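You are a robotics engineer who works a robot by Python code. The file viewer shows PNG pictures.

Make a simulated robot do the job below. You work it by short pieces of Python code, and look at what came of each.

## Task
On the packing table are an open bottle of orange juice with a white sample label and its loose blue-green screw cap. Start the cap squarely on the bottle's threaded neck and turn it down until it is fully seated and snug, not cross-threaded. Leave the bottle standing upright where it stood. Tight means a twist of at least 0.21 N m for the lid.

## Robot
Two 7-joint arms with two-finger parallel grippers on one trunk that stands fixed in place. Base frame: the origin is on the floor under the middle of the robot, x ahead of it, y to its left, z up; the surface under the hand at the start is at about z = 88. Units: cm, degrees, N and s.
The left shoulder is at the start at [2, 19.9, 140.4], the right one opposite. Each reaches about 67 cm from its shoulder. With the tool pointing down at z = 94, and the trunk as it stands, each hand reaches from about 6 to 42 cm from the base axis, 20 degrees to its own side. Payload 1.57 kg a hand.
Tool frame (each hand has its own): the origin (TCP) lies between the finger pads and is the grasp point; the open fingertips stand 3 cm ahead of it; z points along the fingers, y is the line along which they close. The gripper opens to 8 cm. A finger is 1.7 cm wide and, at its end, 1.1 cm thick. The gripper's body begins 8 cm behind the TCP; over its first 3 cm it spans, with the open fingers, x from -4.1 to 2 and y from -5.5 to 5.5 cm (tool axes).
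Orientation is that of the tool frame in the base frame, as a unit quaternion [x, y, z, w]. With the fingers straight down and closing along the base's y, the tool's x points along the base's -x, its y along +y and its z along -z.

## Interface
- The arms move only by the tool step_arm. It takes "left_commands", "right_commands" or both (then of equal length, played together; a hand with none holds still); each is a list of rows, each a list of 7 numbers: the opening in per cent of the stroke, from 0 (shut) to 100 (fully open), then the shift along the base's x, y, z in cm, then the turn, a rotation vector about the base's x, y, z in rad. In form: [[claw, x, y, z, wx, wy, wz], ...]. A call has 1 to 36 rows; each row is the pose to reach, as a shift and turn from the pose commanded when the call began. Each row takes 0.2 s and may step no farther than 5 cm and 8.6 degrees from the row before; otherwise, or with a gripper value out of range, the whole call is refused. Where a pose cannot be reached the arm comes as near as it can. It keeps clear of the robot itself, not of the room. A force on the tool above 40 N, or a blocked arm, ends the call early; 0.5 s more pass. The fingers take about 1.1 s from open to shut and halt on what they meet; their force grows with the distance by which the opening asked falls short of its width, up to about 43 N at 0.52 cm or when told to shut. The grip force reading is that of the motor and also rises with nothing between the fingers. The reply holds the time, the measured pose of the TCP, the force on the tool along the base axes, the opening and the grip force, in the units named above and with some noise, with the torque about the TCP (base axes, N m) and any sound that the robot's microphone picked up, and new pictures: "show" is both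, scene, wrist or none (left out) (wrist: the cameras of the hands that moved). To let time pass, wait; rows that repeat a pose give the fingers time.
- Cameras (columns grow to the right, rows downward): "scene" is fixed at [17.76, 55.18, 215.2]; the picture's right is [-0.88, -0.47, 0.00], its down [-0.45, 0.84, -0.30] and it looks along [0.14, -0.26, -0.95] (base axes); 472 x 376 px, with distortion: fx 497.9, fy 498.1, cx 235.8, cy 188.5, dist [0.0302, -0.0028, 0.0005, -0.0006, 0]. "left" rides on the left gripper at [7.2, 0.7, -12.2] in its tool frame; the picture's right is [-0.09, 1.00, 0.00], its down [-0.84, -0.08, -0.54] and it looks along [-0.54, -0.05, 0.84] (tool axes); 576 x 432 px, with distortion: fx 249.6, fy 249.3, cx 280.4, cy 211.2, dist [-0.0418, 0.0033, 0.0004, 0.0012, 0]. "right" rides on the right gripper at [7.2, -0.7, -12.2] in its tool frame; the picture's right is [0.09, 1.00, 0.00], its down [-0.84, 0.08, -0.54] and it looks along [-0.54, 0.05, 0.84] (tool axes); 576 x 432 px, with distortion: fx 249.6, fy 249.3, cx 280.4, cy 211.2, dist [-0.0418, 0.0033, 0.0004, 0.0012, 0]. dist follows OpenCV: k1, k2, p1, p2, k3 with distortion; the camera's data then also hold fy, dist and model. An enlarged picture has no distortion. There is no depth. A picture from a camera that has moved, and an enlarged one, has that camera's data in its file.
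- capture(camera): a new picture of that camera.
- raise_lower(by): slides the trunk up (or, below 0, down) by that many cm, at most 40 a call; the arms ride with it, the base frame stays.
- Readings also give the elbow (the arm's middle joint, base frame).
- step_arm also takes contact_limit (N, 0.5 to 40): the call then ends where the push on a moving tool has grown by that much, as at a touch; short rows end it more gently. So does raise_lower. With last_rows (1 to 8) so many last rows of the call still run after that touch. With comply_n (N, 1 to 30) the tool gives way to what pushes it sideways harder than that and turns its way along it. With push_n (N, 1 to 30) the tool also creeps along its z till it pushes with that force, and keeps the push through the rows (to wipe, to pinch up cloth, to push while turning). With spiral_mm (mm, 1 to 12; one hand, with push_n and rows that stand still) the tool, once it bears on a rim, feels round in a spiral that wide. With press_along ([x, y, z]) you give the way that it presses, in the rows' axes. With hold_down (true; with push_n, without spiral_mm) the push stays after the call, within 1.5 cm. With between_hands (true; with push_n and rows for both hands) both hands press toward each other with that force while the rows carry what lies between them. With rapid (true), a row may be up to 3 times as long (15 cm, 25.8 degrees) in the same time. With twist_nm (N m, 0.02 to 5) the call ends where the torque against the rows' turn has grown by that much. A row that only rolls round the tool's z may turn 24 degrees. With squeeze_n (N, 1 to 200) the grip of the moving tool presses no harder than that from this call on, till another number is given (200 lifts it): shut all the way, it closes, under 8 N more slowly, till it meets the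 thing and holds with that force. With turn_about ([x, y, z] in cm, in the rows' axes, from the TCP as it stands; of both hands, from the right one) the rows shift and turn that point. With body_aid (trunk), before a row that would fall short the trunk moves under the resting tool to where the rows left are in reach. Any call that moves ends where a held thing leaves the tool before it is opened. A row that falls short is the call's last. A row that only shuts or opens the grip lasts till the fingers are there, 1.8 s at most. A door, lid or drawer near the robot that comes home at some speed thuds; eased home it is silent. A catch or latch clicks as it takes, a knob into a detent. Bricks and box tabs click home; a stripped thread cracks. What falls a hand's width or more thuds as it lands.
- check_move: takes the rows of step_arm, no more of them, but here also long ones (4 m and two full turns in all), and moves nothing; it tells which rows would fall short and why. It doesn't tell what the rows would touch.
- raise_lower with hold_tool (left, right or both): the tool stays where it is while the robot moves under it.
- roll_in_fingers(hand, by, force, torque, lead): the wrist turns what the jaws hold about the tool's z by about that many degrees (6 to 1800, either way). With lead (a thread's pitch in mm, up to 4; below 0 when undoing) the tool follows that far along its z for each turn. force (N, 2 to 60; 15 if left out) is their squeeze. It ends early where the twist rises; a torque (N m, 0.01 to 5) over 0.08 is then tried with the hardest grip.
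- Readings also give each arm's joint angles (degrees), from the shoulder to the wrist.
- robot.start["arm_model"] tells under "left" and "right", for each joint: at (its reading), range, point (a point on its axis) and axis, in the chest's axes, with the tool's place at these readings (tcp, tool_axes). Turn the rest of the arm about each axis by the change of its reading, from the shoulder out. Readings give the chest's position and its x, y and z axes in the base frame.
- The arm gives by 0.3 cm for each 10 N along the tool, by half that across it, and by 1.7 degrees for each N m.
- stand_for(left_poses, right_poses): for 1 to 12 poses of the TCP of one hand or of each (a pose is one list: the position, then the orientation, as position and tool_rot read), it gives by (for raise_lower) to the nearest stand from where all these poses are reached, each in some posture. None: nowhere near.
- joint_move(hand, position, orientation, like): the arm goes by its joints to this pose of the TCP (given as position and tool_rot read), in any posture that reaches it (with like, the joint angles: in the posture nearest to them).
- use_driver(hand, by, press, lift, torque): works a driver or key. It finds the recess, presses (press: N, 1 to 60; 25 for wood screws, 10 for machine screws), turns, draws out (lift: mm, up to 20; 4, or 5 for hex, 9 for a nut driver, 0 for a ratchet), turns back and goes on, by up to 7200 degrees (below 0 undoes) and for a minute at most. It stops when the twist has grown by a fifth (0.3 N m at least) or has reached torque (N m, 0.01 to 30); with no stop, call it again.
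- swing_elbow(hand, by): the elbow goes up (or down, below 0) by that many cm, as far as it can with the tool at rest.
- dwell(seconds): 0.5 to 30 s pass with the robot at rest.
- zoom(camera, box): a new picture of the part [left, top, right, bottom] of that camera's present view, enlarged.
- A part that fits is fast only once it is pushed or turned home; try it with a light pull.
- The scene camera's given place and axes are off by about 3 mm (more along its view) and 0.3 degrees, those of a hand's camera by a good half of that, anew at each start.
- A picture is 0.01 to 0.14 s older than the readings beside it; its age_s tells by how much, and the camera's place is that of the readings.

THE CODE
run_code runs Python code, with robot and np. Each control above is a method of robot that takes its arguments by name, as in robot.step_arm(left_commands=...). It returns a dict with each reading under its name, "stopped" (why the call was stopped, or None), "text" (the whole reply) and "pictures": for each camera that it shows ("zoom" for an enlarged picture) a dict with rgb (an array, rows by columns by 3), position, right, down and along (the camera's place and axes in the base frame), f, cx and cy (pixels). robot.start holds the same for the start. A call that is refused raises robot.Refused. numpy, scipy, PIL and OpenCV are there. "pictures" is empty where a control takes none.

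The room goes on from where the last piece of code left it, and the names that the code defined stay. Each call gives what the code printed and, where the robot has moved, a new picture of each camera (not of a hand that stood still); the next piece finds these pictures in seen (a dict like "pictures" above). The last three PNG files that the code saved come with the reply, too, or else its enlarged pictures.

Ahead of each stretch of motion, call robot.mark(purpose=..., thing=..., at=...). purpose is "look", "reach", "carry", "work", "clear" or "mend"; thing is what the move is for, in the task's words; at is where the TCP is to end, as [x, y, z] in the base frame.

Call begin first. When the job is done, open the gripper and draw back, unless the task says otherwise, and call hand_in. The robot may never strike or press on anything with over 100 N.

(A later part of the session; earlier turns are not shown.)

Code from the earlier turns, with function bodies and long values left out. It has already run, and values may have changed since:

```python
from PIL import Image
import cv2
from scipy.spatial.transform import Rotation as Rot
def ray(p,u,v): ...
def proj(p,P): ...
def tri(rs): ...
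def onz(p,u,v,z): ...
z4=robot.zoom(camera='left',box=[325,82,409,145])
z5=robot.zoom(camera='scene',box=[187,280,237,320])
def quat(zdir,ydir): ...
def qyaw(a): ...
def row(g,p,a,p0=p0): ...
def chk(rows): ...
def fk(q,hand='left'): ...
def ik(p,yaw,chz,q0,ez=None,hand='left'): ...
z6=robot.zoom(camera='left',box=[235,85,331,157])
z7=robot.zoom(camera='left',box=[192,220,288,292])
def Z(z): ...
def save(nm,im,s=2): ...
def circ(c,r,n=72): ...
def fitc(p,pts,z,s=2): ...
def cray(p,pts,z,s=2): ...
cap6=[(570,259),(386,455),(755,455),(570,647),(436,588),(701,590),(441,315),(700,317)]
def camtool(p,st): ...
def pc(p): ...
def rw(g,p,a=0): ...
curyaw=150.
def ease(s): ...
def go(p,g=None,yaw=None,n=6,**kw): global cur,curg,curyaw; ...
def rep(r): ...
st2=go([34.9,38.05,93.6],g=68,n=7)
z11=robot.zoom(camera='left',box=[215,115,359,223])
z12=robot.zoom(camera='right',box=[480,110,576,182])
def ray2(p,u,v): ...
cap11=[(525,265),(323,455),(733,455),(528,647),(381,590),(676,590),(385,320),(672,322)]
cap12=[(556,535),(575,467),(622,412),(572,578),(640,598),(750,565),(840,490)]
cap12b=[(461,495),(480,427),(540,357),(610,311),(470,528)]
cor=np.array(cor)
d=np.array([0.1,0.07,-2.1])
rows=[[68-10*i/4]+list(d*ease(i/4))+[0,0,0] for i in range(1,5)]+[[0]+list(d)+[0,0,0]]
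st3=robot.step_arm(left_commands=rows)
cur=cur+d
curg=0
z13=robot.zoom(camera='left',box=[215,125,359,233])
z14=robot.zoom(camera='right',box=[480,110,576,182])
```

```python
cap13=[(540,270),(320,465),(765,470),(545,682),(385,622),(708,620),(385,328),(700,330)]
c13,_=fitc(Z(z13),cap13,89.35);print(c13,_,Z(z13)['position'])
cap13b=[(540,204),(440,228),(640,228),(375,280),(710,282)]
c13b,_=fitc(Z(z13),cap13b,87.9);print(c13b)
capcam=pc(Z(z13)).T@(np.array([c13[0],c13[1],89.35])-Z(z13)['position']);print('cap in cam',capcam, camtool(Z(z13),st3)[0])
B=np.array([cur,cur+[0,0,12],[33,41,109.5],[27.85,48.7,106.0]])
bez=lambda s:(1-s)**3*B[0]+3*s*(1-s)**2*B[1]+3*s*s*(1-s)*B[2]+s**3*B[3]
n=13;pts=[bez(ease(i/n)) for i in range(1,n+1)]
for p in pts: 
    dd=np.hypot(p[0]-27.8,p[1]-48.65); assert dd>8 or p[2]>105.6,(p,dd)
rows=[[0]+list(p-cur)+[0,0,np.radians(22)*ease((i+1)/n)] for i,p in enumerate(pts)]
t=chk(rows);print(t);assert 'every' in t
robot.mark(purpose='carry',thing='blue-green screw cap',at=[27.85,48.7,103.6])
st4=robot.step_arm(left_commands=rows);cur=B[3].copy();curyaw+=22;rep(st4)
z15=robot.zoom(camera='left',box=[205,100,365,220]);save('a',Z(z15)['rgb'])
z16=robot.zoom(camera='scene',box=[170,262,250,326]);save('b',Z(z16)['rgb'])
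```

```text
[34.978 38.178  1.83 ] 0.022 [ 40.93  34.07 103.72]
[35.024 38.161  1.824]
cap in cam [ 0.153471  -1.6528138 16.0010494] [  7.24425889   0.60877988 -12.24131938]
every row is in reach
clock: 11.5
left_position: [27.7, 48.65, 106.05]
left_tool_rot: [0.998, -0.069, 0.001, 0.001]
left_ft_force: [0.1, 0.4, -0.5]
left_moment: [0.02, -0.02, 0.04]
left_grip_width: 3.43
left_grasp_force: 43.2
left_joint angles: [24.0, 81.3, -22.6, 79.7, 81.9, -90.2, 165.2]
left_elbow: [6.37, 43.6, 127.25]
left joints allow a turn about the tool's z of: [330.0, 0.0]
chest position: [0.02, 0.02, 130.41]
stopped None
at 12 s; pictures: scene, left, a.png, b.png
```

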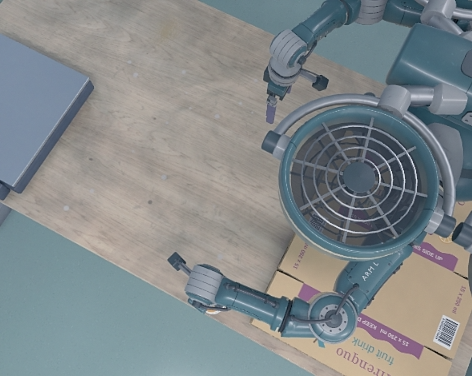

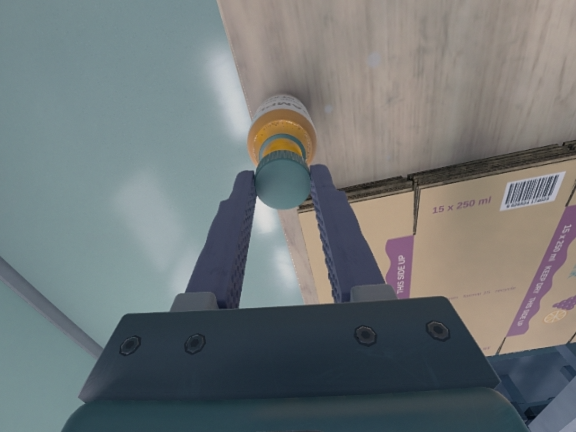

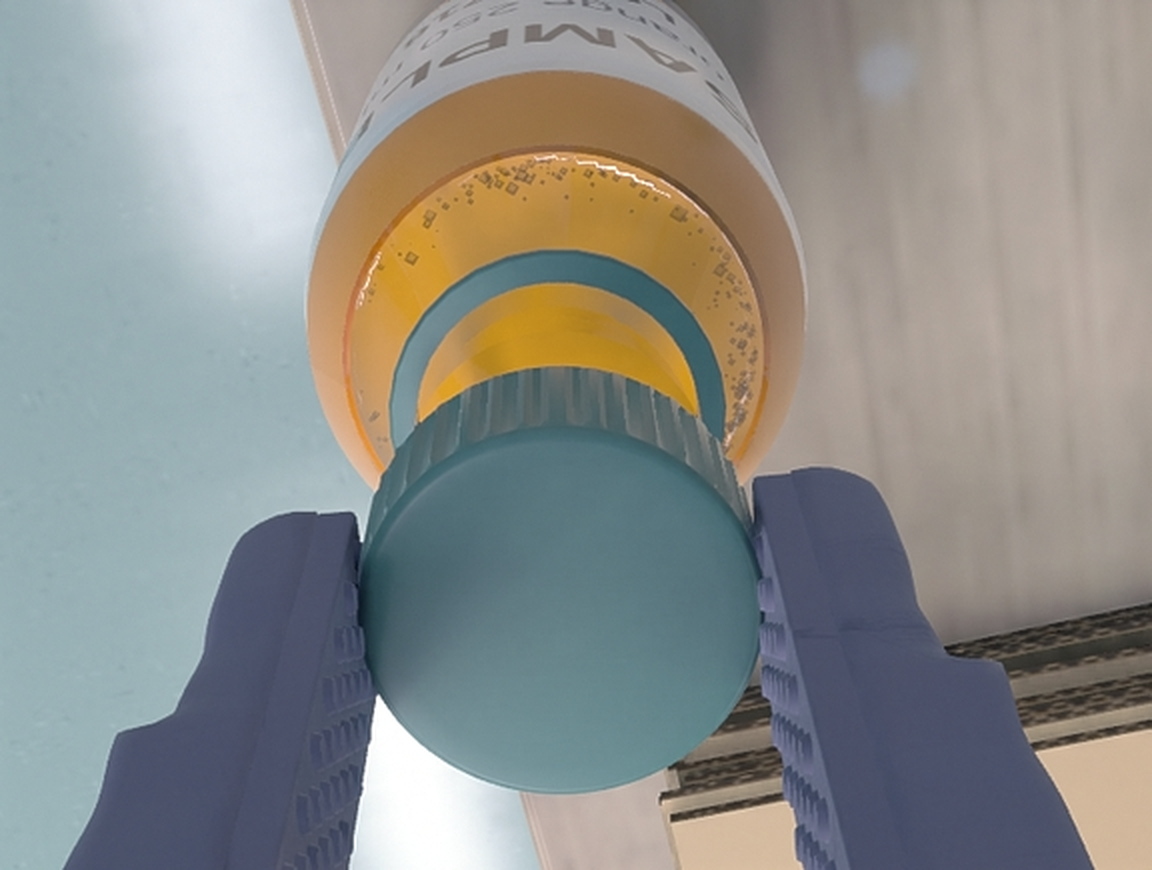

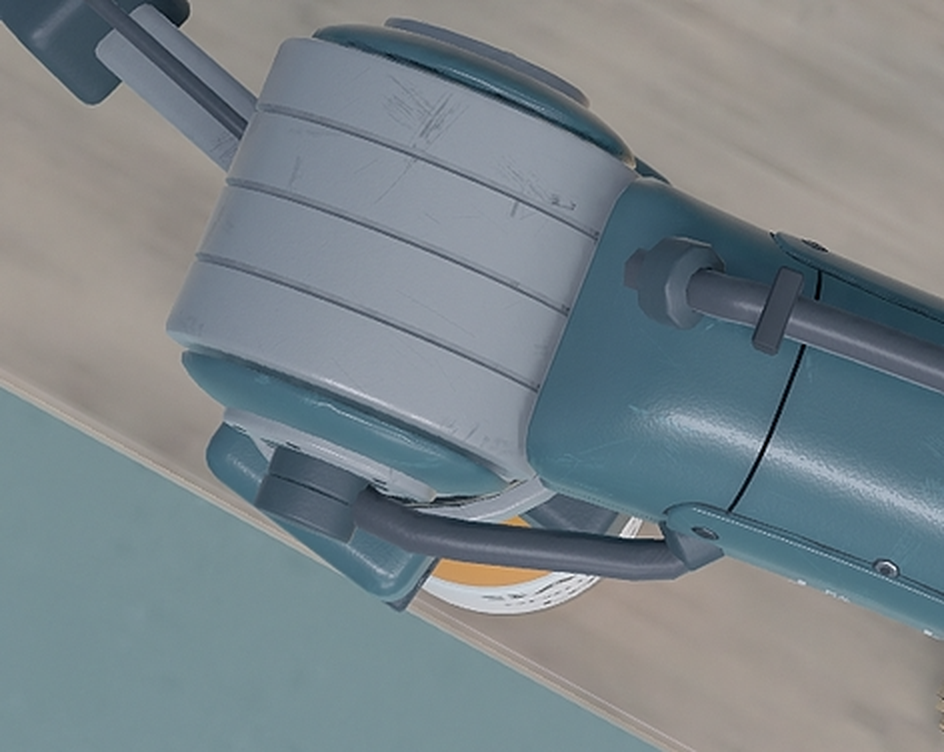

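```python
from scipy.ndimage import map_coordinates, gaussian_filter
def refine(p,pts,z,w=3.0,n=40,full=False):
    # sub-pixel edge points along the arc spanned by hand-picked points
    c,_=fitc(p,pts,z);P=np.array([onz(p,(u+.5)/2-.5,(v+.5)/2-.5,z) for u,v in pts])
    an=np.arctan2(P[:,1]-c[1],P[:,0]-c[0]);m=np.angle(np.exp(1j*an).mean());da=np.angle(np.exp(1j*(an-m)))
    ts=m+(np.linspace(-np.pi,np.pi,n) if full else np.linspace(da.min(),da.max(),n));im=gaussian_filter(p['rgb'].astype(float),(0.7,0.7,0));out=[]
    for t in ts:
        f=lambda t:proj(p,[c[0]+c[2]*np.cos(t),c[1]+c[2]*np.sin(t),z])[0]
        a=f(t);tg=f(t+.01)-f(t-.01);nr=np.array([tg[1],-tg[0]]);nr/=np.linalg.norm(nr)
        s=np.linspace(-w,w,61);xy=a+s[:,None]*nr
        v=np.stack([map_coordinates(im[:,:,k],[xy[:,1],xy[:,0]],order=3) for k in range(3)],1)
        g=np.linalg.norm(np.gradient(v,axis=0),axis=1);out.append((xy[g.argmax()]+.5)*2-.5)
    return out
def corr(p,yaw,dy=-0.13):
    q=dict(p);q['position']=p['position']+dy*Rot.from_quat(qyaw(yaw)).as_matrix()[:,1];return q
A15=corr(Z(z15),172);A7=corr(Z(z7),150);A4=corr(Z(z4),0)
in15=refine(A15,[(417,410),(435,350),(490,298),(555,283),(630,300),(680,352),(696,400)],99.65)
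in7=refine(A7,[(400,485),(440,432),(545,405),(650,428),(720,485),(737,530)],99.65)
in4=refine(A4,[(567,620),(590,530),(660,462),(750,440),(830,470),(600,710),(680,738)],99.65)
for z in (99.5,99.6,99.7,99.8,99.9):
    print(z,fitc(A15,in15,z),fitc(A7,in7,z),fitc(A4,in4,z))
cz=Z(z15)['position'][2];zb=cz-(103.72-87.9);zt=cz-(103.72-89.35);print('cap bottom/top z',zb,zt)
cb15=refine(A15,[(385,470),(425,417),(490,379),(560,366),(640,382),(700,420),(735,468)],zb)
ct15=refine(A15,[(382,700),(440,760),(560,793),(670,765),(740,690)],zt)
for dz in (-.2,0,.2):
    print(dz,fitc(A15,cb15,zb+dz),fitc(A15,ct15,zt-0.05+dz))
out15=refine(A15,[(391,420),(405,345),(470,272),(555,250),(650,275),(710,340),(726,420)],99.5)
for z in (99.3,99.5,99.7):print('out',z,fitc(A15,out15,z))
print(camtool(Z(z15),st4))
```

```text
99.5 (array([27.955, 48.618,  1.547]), 0.003) (array([27.739, 48.771,  1.535]), 0.003) (array([27.922, 48.671,  1.499]), 0.014)
99.6 (array([27.992, 48.611,  1.539]), 0.003) (array([27.806, 48.695,  1.527]), 0.003) (array([27.894, 48.635,  1.495]), 0.014)
99.7 (array([28.028, 48.603,  1.53 ]), 0.003) (array([27.873, 48.618,  1.519]), 0.003) (array([27.867, 48.599,  1.491]), 0.014)
99.8 (array([28.065, 48.595,  1.522]), 0.003) (array([27.941, 48.542,  1.511]), 0.003) (array([27.839, 48.564,  1.486]), 0.014)
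99.9 (array([28.101, 48.588,  1.514]), 0.003) (array([28.008, 48.466,  1.503]), 0.003) (array([27.812, 48.528,  1.482]), 0.014)
cap bottom/top z 102.32000000000001 103.77
-0.2 (array([27.629, 48.694,  1.871]), 0.013) (array([27.564, 48.706,  1.869]), 0.006)
0 (array([27.718, 48.675,  1.848]), 0.012) (array([27.663, 48.685,  1.844]), 0.005)
0.2 (array([27.807, 48.656,  1.824]), 0.012) (array([27.761, 48.664,  1.818]), 0.005)
out 99.3 (array([27.932, 48.629,  1.859]), 0.004)
out 99.5 (array([28.004, 48.614,  1.839]), 0.004)
out 99.7 (array([28.077, 48.598,  1.819]), 0.004)
(array([  7.2274977 ,   0.62709031, -12.07347236]), array([[-0.09428831, -0.83730143, -0.53857255],
       [ 0.99555095, -0.07947622, -0.05076007],
       [-0.00045274, -0.54103515,  0.84106069]]))
at 12 s; pictures: none, as the robot has not moved
```

```python
robot.mark(purpose='carry',thing='blue-green screw cap',at=[28.0,48.6,103.8])
st5=go(cur+[0.24,-0.05,-0.6],n=3);rep(st5)
z17=robot.zoom(camera='left',box=[205,100,365,220]);save('a',Z(z17)['rgb'])
def arcpts(p,c,r,half=70,n=9):
    m=np.arctan2(p['position'][1]-c[1],p['position'][0]-c[0]);t=m+np.radians(np.linspace(-half,half,n))
    return [tuple((q+.5)*2-.5) for q in proj(p,np.stack([c[0]+r*np.cos(t),c[1]+r*np.sin(t),np.full(n,c[2])],1))]
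def measure(z,yaw,half=65):
    A=corr(Z(z),yaw);cz=A['position'][2];zb=cz-15.82
    pts=arcpts(A,[28.0,48.61,99.5],1.839,half)
    pts=refine(A,pts,99.5,w=9);pts=refine(A,pts,99.5,w=3);ro=fitc(A,pts,99.5)
    pts=refine(A,arcpts(A,[ro[0][0],ro[0][1],99.65],1.534,half-10),99.65,w=3);ri=fitc(A,pts,99.65)
    cb=fitc(A,refine(A,cb15,zb),zb);ct=fitc(A,refine(A,ct15,zb+1.45),zb+1.45)
    print('ring out',ro,'in',ri,'\ncap bottom',cb,zb,'top',ct)
measure(z17,172)
```

```text
clock: 12.5
left_position: [27.98, 48.52, 105.3]
left_tool_rot: [0.998, -0.069, 0.001, 0.001]
left_ft_force: [0.2, 0.6, -1.1]
left_moment: [0.01, 0.01, 0.0]
left_grip_width: 3.43
left_grasp_force: 42.7
left_joint angles: [24.5, 79.9, -22.9, 78.9, 80.7, -90.0, 164.9]
left_elbow: [6.43, 43.15, 127.02]
left joints allow a turn about the tool's z of: [330.0, -10.0]
chest position: [0.03, 0.02, 130.41]
stopped None
ring out (array([28.044, 48.643,  1.833]), 0.003) in (array([28.035, 48.638,  1.54 ]), 0.002) 
cap bottom (array([27.989, 48.655,  1.868]), 0.011) 101.69999999999999 top (array([27.965, 48.664,  1.824]), 0.006)
at 13 s; pictures: scene, left, a.png
```

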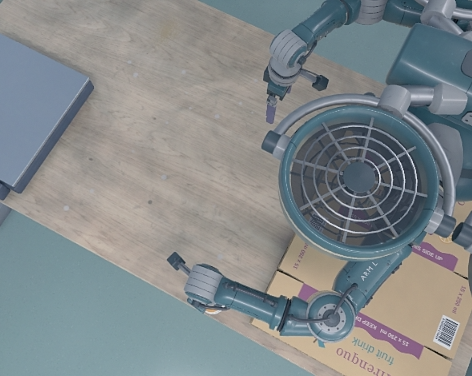

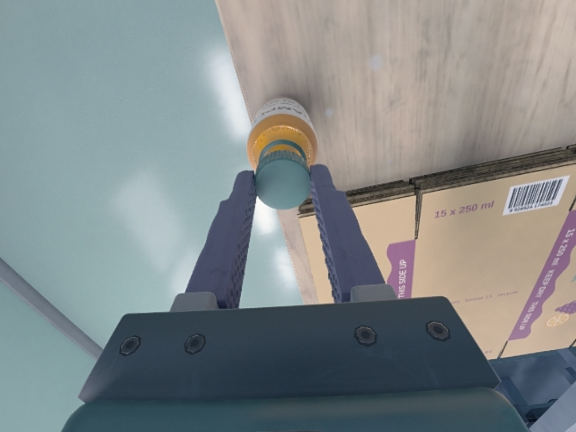

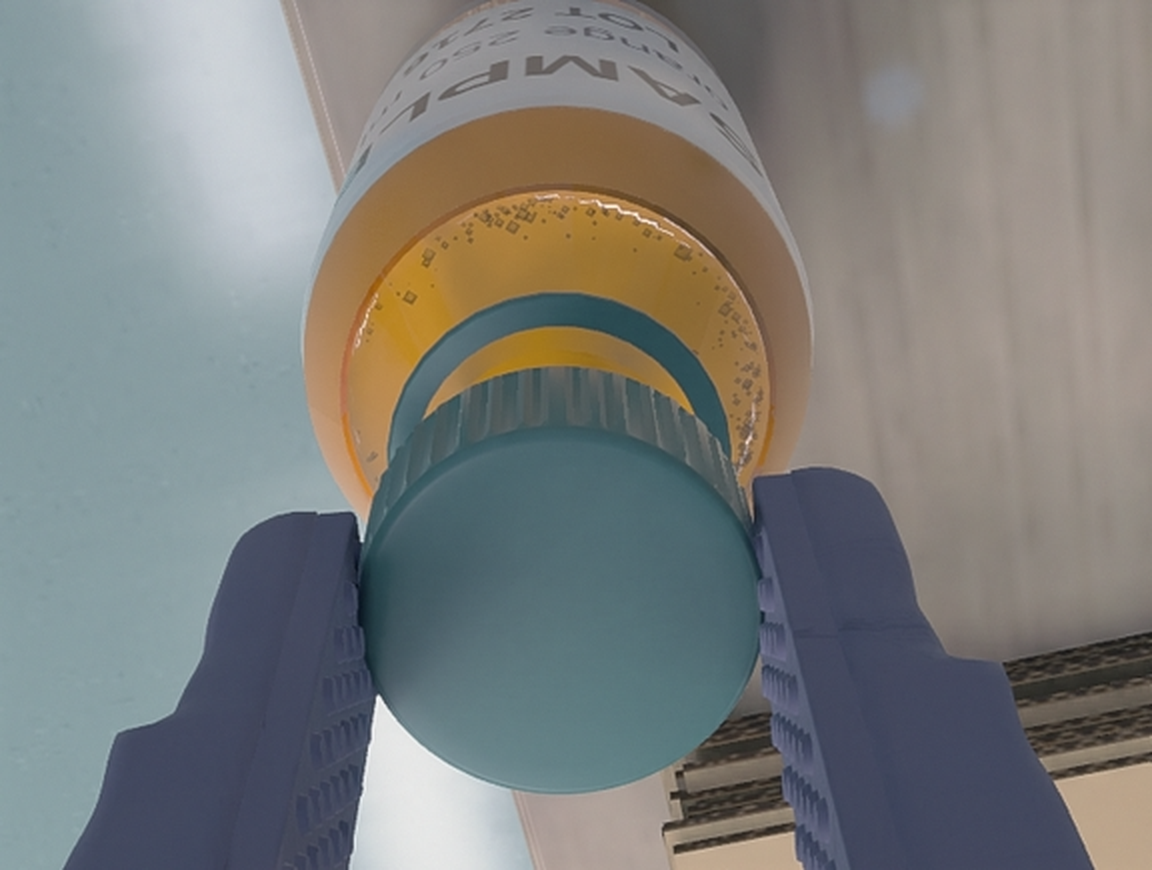

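```python
n=13
rows=[[0,0.06*min(1,i/2),-0.02*min(1,i/2),-0.15*i,0,0,0] for i in range(1,n+1)]
st6=robot.step_arm(left_commands=rows,contact_limit=4);rep(st6)
z18=robot.zoom(camera='left',box=[205,100,365,220]);save('a',Z(z18)['rgb'])
measure(z18,172,45)
```

```text
clock: 14.2
left_position: [28.06, 48.5, 104.92]
left_tool_rot: [0.998, -0.069, 0.001, 0.001]
left_ft_force: [0.4, 0.1, -0.3]
left_moment: [-0.02, 0.0, -0.03]
left_grip_width: 3.43
left_grasp_force: 42.9
left_joint angles: [24.7, 78.9, -23.2, 77.9, 79.8, -89.8, 164.4]
left_elbow: [6.62, 43.12, 126.29]
left joints allow a turn about the tool's z of: [330.0, -10.0]
chest position: [0.03, 0.02, 130.41]
stopped in row 6 (left hand): the force on the tool changed by as much as was asked; the commanded pose now lies on the row's line, as far along as the tool got
stopped stopped in row 6 (left hand): the force on the tool changed by as much as was asked; the commanded pose now lies on the row's line, as far along as the tool got
ring out (array([28.029, 48.537,  1.822]), 0.003) in (array([28.059, 48.521,  1.491]), 0.008) 
cap bottom (array([28.119, 48.662,  1.85 ]), 0.023) 101.16 top (array([28.073, 48.668,  1.833]), 0.003)
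at 14 s; pictures: scene, left, a.png
```

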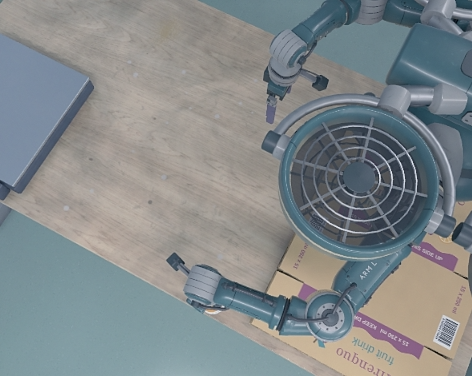

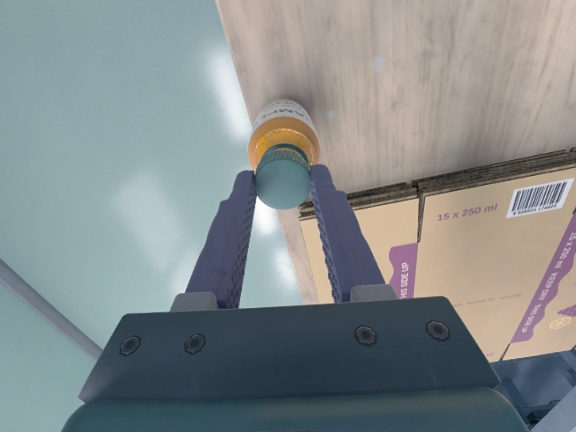

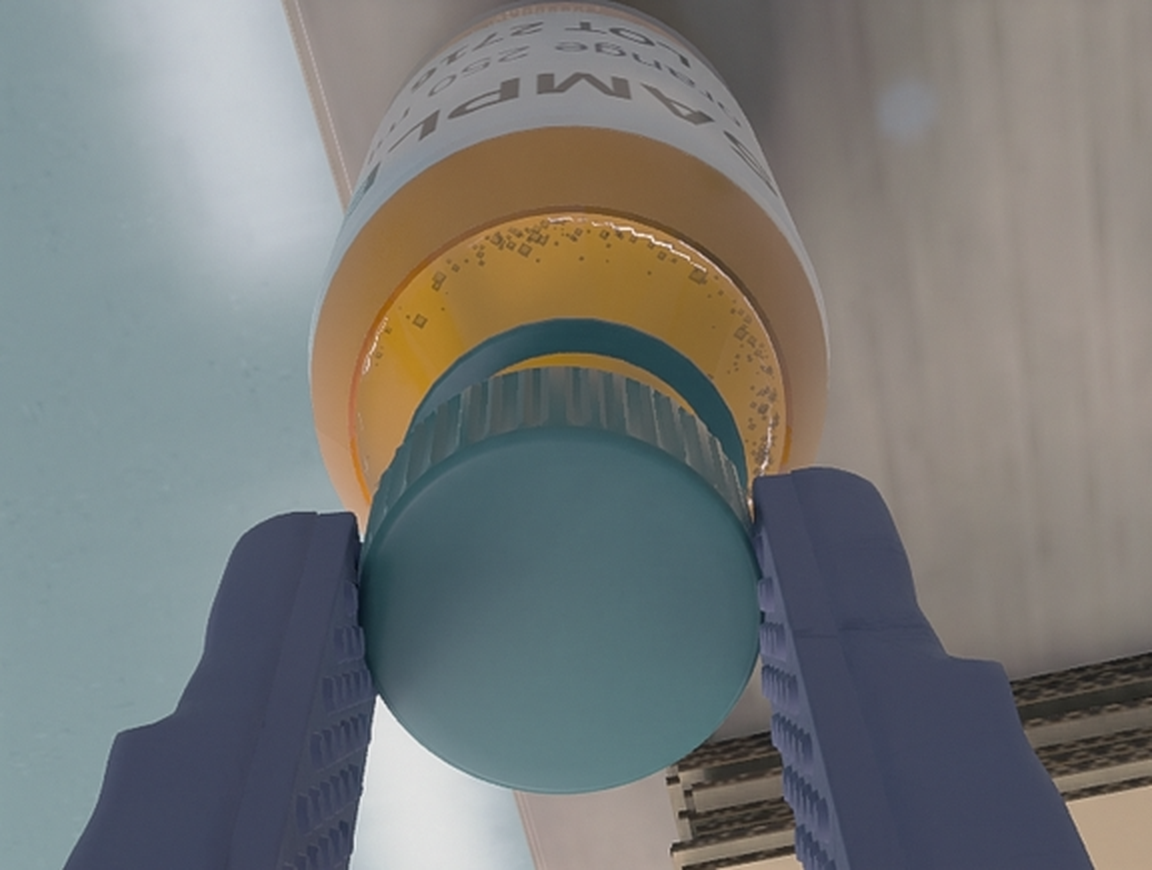

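```python
robot.mark(purpose='carry',thing='blue-green screw cap',at=[28.0,48.4,103.8])
st7=robot.step_arm(left_commands=[[0,-0.03,-0.06,0,0,0,0],[0,-0.06,-0.12,0,0,0,0]]);rep(st7)
z19=robot.zoom(camera='left',box=[205,100,365,220]);save('a',Z(z19)['rgb'])
measure(z19,172,50)
```

```text
clock: 14.7
left_position: [28.04, 48.46, 105.02]
left_tool_rot: [0.998, -0.07, 0.001, 0.0]
left_ft_force: [-0.2, 0.5, -0.2]
left_moment: [-0.02, 0.01, -0.02]
left_grip_width: 3.43
left_grasp_force: 42.6
left_joint angles: [24.3, 79.2, -23.1, 78.5, 80.1, -89.5, 164.9]
left_elbow: [6.45, 43.3, 126.22]
left joints allow a turn about the tool's z of: [330.0, -10.0]
chest position: [0.03, 0.02, 130.41]
stopped None
ring out (array([27.932, 48.532,  1.823]), 0.003) in (array([27.907, 48.53 ,  1.544]), 0.002) 
cap bottom (array([27.978, 48.511,  1.88 ]), 0.02) 101.22999999999999 top (array([27.961, 48.509,  1.832]), 0.011)
at 15 s; pictures: scene, a.png
```

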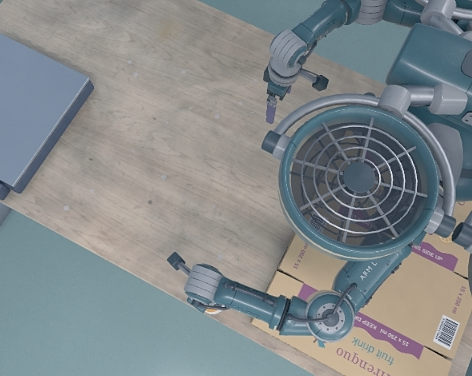

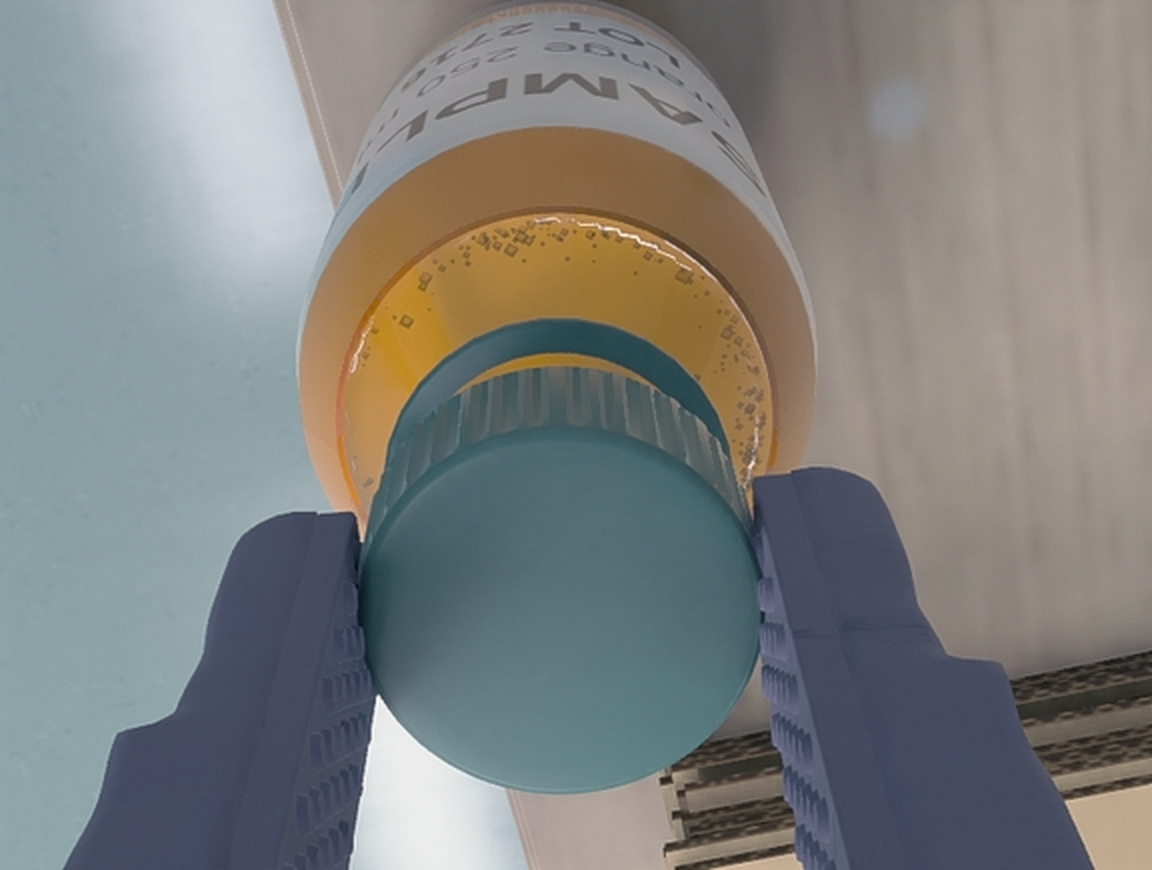

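```python
rows=[[0,-0.02,0.01,-0.15*i,0,0,0] for i in range(1,11)]
st8=robot.step_arm(left_commands=rows,contact_limit=4);rep(st8)
z20=robot.zoom(camera='left',box=[205,100,365,220]);save('a',Z(z20)['rgb'])
measure(z20,172,45)
```

```text
clock: 15.8
left_position: [28.04, 48.48, 105.01]
left_tool_rot: [0.998, -0.069, 0.001, 0.001]
left_ft_force: [-0.2, 0.4, 1.4]
left_moment: [-0.01, 0.0, 0.01]
left_grip_width: 3.43
left_grasp_force: 42.9
left_joint angles: [24.4, 79.1, -23.1, 78.4, 80.0, -89.6, 164.8]
left_elbow: [6.45, 43.3, 126.22]
left joints allow a turn about the tool's z of: [330.0, -10.0]
chest position: [0.03, 0.02, 130.41]
stopped in row 3 (left hand): the force on the tool changed by as much as was asked; the commanded pose now lies on the row's line, as far along as the tool got
stopped stopped in row 3 (left hand): the force on the tool changed by as much as was asked; the commanded pose now lies on the row's line, as far along as the tool got
ring out (array([27.928, 48.524,  1.824]), 0.003) in (array([27.945, 48.508,  1.504]), 0.007) 
cap bottom (array([27.965, 48.524,  1.885]), 0.017) 101.22 top (array([27.955, 48.522,  1.831]), 0.011)
at 16 s; pictures: scene, a.png
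```

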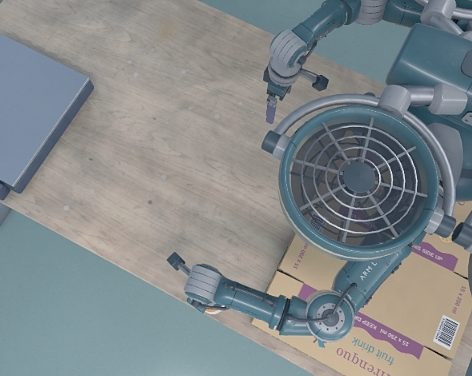

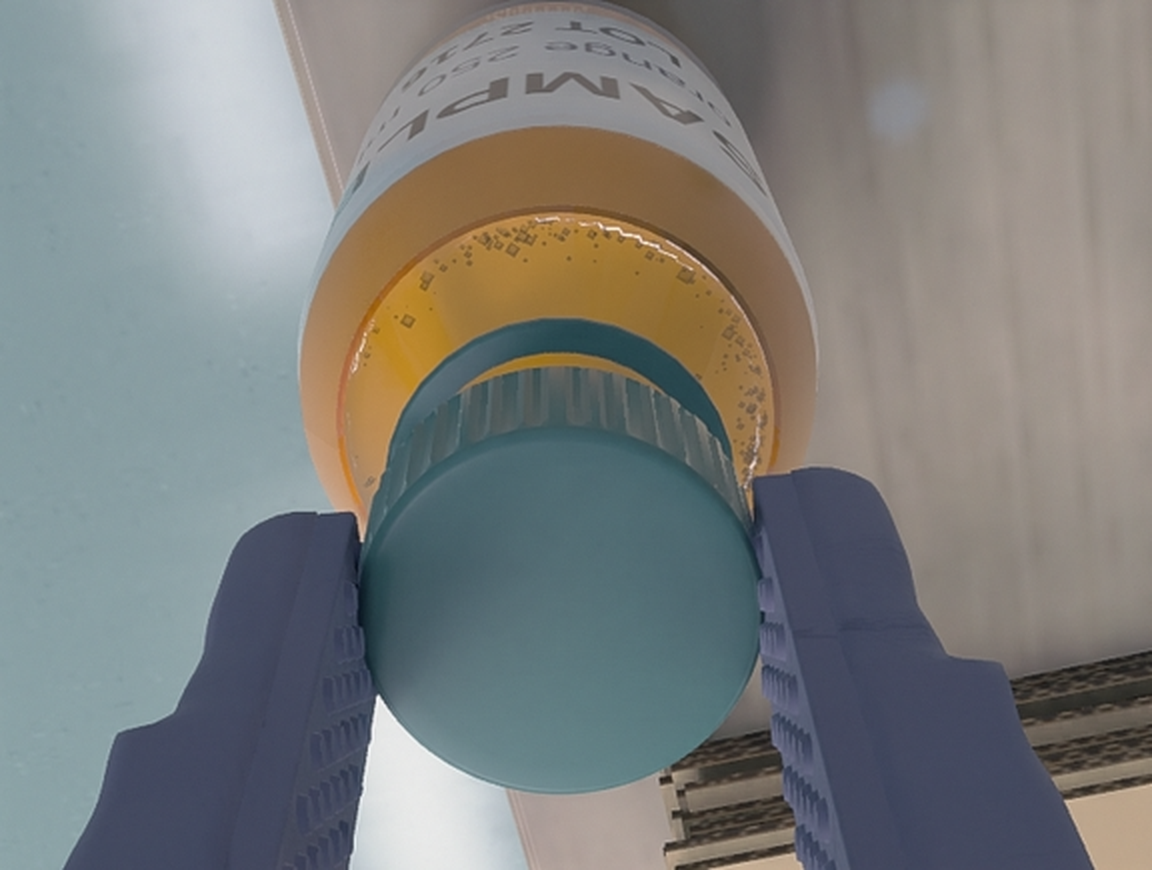

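```python
zs=[robot.zoom(camera='left',box=[235,125,331,197]) for i in range(3)]
z21=zs[0];im=np.mean([Z(z)['rgb'] for z in zs],0);save('a',im.astype(np.uint8))
print([Z(z)['position'] for z in zs])
def enh(p,gain=20,s1=1.2,s2=5,ch=None):
    im=p['rgb'].astype(float)
    if ch is not None: im=np.repeat(im[:,:,ch:ch+1],3,2)
    d=cv2.GaussianBlur(im,(0,0),s1)-cv2.medianBlur(im.astype(np.uint8),21)
    e=np.clip(128+d*gain,0,255).astype(np.uint8);return cv2.resize(e,None,fx=2,fy=2,interpolation=cv2.INTER_CUBIC)
def draw(e,p,c,r,col):
    for q in proj(p,circ(c,r,48)): cv2.circle(e,tuple(np.round((q+.5)*2-.5).astype(int)),1,col,-1)
e=enh(A7,22,1.3,ch=0);draw(e,A7,[27.84,48.657,101.19],1.53,(255,0,0));Image.fromarray(e).save('b.png')
b=cv2.createCLAHE(5,(6,6)).apply(cv2.GaussianBlur(Z(z15)['rgb'][:,:,2],(0,0),.8));e=cv2.resize(np.dstack([b]*3),None,fx=2,fy=2,interpolation=cv2.INTER_CUBIC)
draw(e,A15,[28.01,48.607,101.19],1.53,(255,0,0));Image.fromarray(e).save('c.png')
```

```text
[array([ 35.05,  46.89, 117.04]), array([ 35.05,  46.89, 117.04]), array([ 35.05,  46.89, 117.04])]
at 16 s; pictures: a.png, b.png, c.png
```

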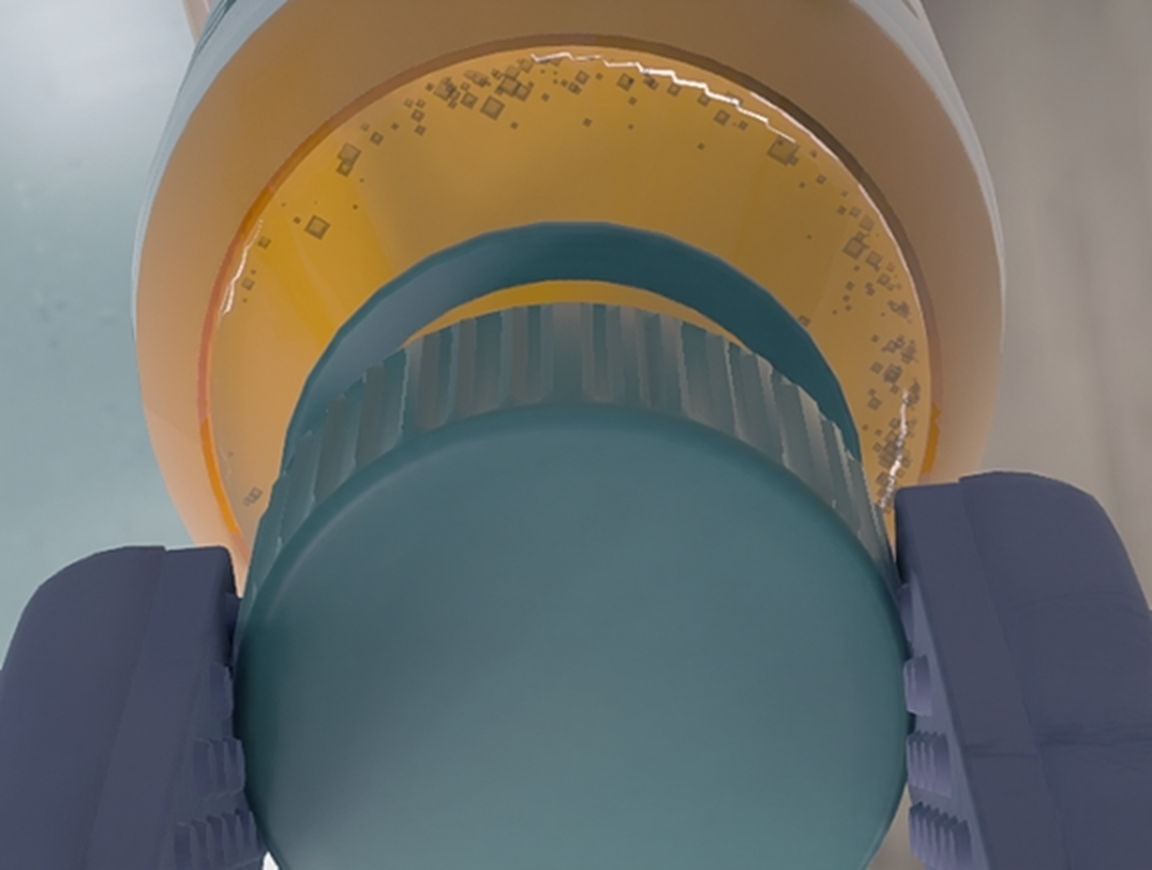

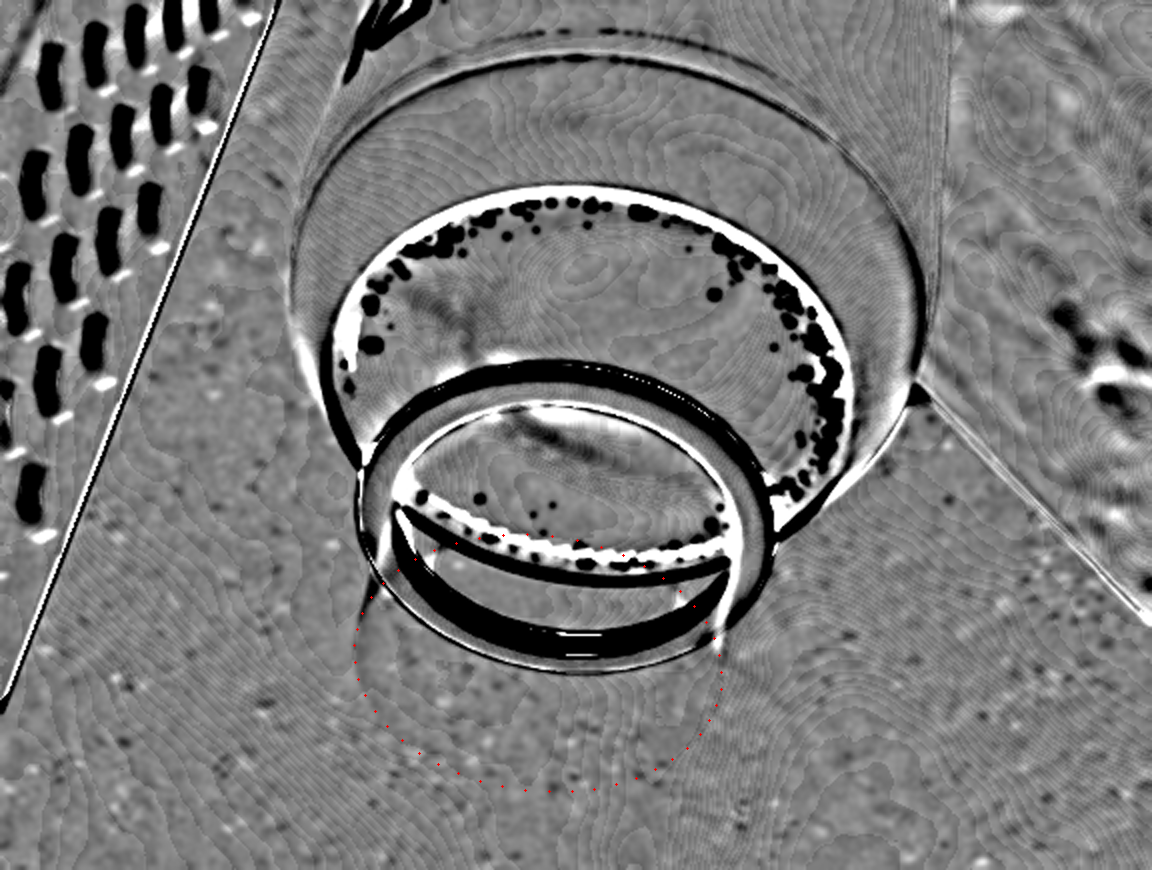

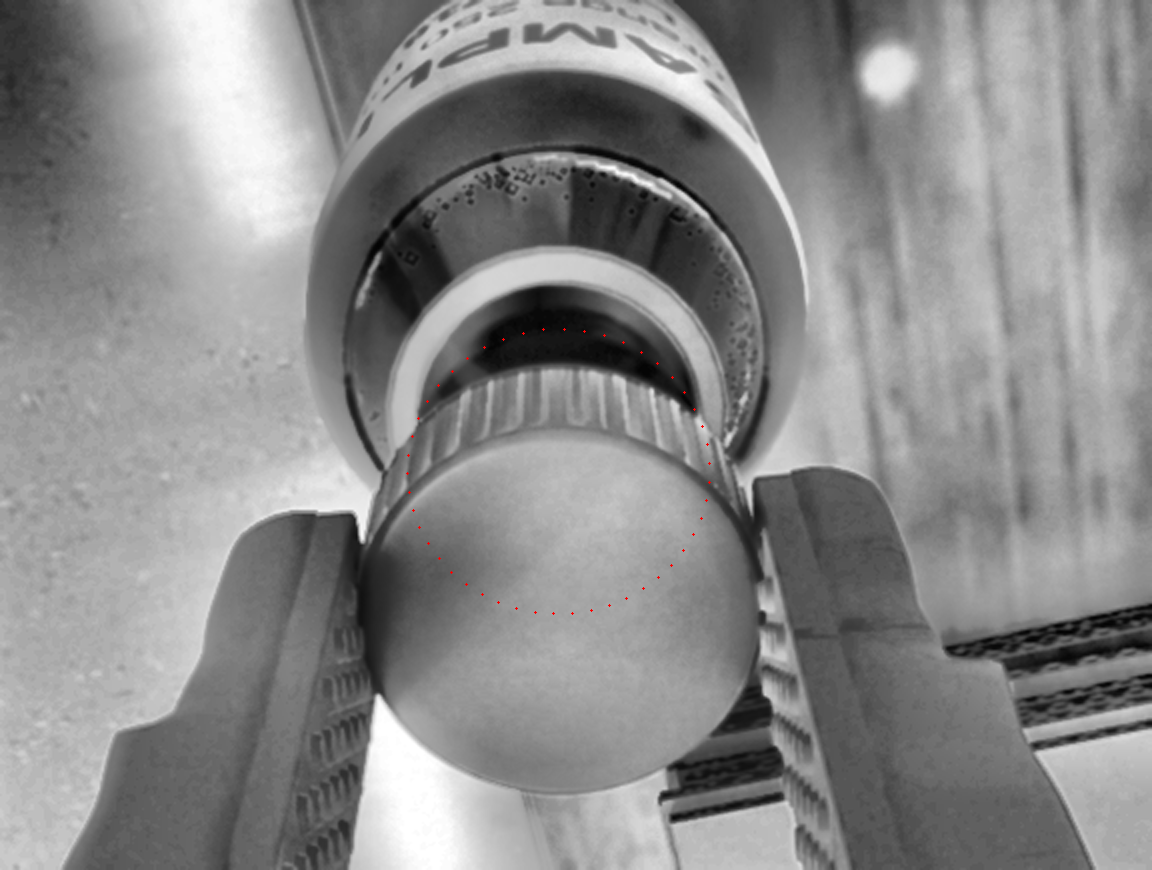

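```python
robot.mark(purpose='work',thing='blue-green screw cap',at=[28.04,48.48,104.0])
st9=robot.step_arm(left_commands=[[0,0,0,0,0,0,0]]*6,push_n=7);rep(st9)
z22=robot.zoom(camera='left',box=[205,100,365,220]);save('a',Z(z22)['rgb'])
measure(z22,172,45)
```

```text
clock: 17.4
left_position: [28.03, 48.45, 103.91]
left_tool_rot: [0.998, -0.069, 0.0, 0.001]
left_ft_force: [-1.1, -1.9, 3.0]
left_mean force: [-0.25, -0.47, 1.74]
left_moment: [-0.06, 0.03, -0.01]
left_grip_width: 3.43
left_grasp_force: 43.1
left_joint angles: [23.0, 78.7, -23.4, 78.0, 80.0, -87.9, 164.6]
left_elbow: [6.43, 43.03, 126.47]
left joints allow a turn about the tool's z of: [330.0, -10.0]
chest position: [0.03, 0.04, 130.42]
stopped None
ring out (array([27.895, 48.531,  1.833]), 0.003) in (array([28.182, 48.479,  1.298]), 0.034) 
cap bottom (array([27.795, 48.549,  1.919]), 0.016) 100.30000000000001 top (array([27.82 , 48.537,  1.828]), 0.012)
at 17 s; pictures: scene, left, a.png
```

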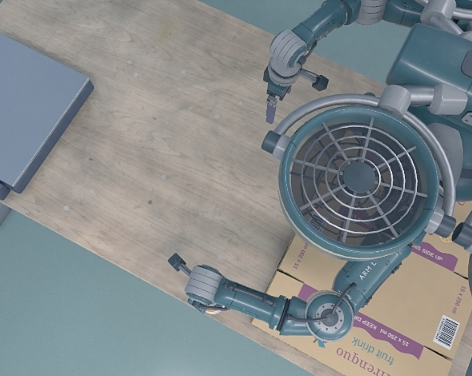

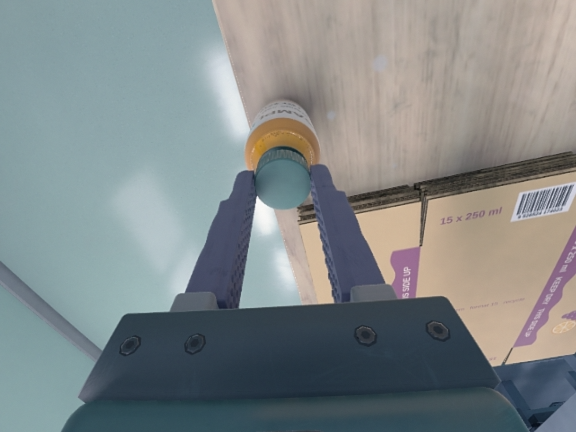

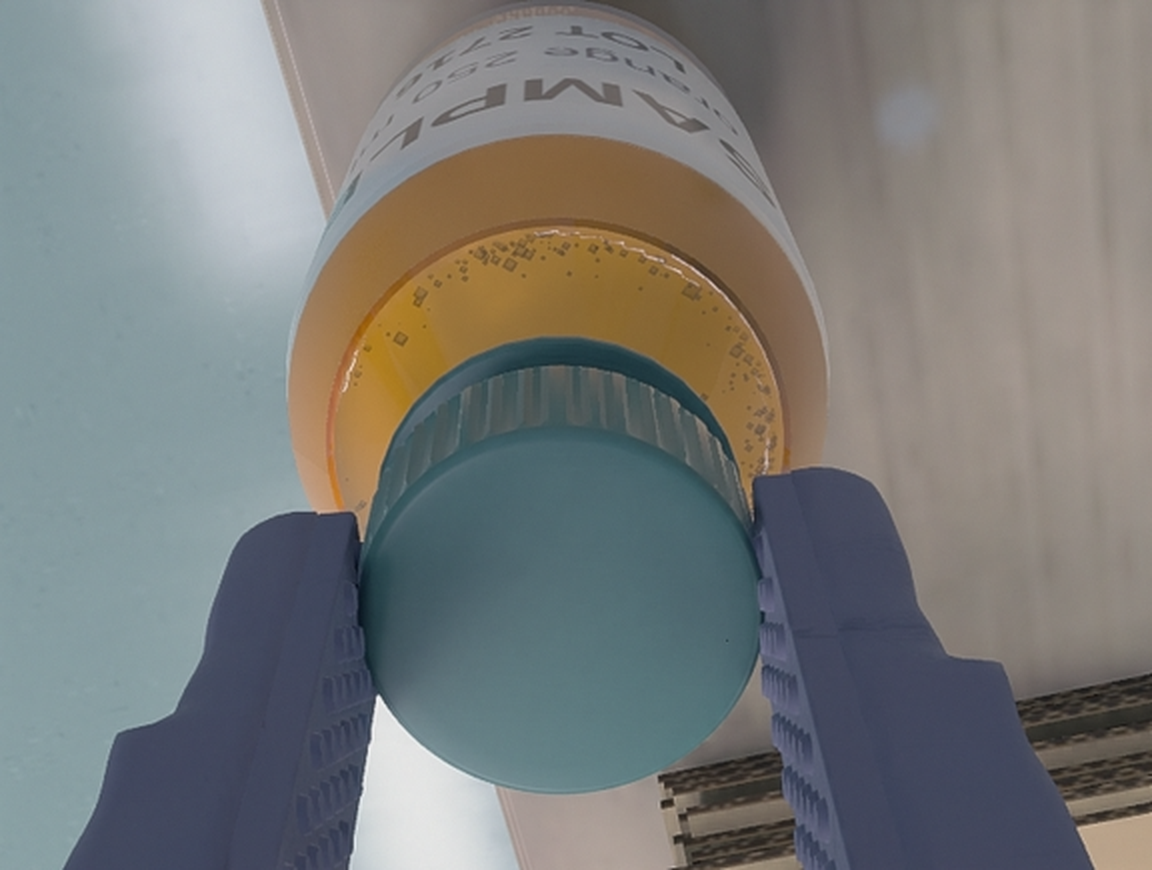

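```python
def yawof(st):
    Rm=Rot.from_quat(st['left_tool_rot']).as_matrix();return np.degrees(np.arctan2(-Rm[1,0],-Rm[0,0]))
def top(p,z,c=(27.9,48.55),half=3.5,n=500):
    xs=np.linspace(-half,half,n);X,Y=np.meshgrid(c[0]+xs,c[1]-xs)
    uv=proj(p,np.stack([X.ravel(),Y.ravel(),np.full(X.size,z)],1)).astype(np.float32)
    return cv2.remap(p['rgb'],uv[:,0].reshape(n,n),uv[:,1].reshape(n,n),cv2.INTER_CUBIC)
robot.mark(purpose='work',thing='blue-green screw cap',at=[28.0,48.42,103.7])
angs=[5,14,26,38,50,62,74,86,98,110,120]
st10=robot.step_arm(left_commands=[[0,-0.01,-0.03,0,0,0,-np.radians(a)] for a in angs],push_n=8,twist_nm=0.12);rep(st10);print(yawof(st10))
z23=robot.zoom(camera='left',box=[205,90,365,210]);save('a',Z(z23)['rgb'])
Image.fromarray(np.hstack([top(Z(z5),98.2,c=(27.65,48.75)),top(Z(z22),98.2),top(Z(z23),98.2)])).save('b.png')
```

```text
clock: 20.1
left_position: [28.25, 48.5, 103.9]
left_tool_rot: [-0.44, 0.898, -0.001, 0.003]
left_ft_force: [1.6, 0.5, 7.1]
left_moment: [-0.01, 0.03, 0.01]
left_grip_width: 3.43
left_grasp_force: 42.8
left_joint angles: [24.4, 79.0, -25.6, 77.9, 80.5, -86.9, 45.0]
left_elbow: [6.8, 43.27, 126.31]
left joints allow a turn about the tool's z of: [210.0, -130.0]
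chest position: [0.06, 0.05, 130.41]
stopped None
52.20822286148237
at 20 s; pictures: scene, left, a.png, b.png
```

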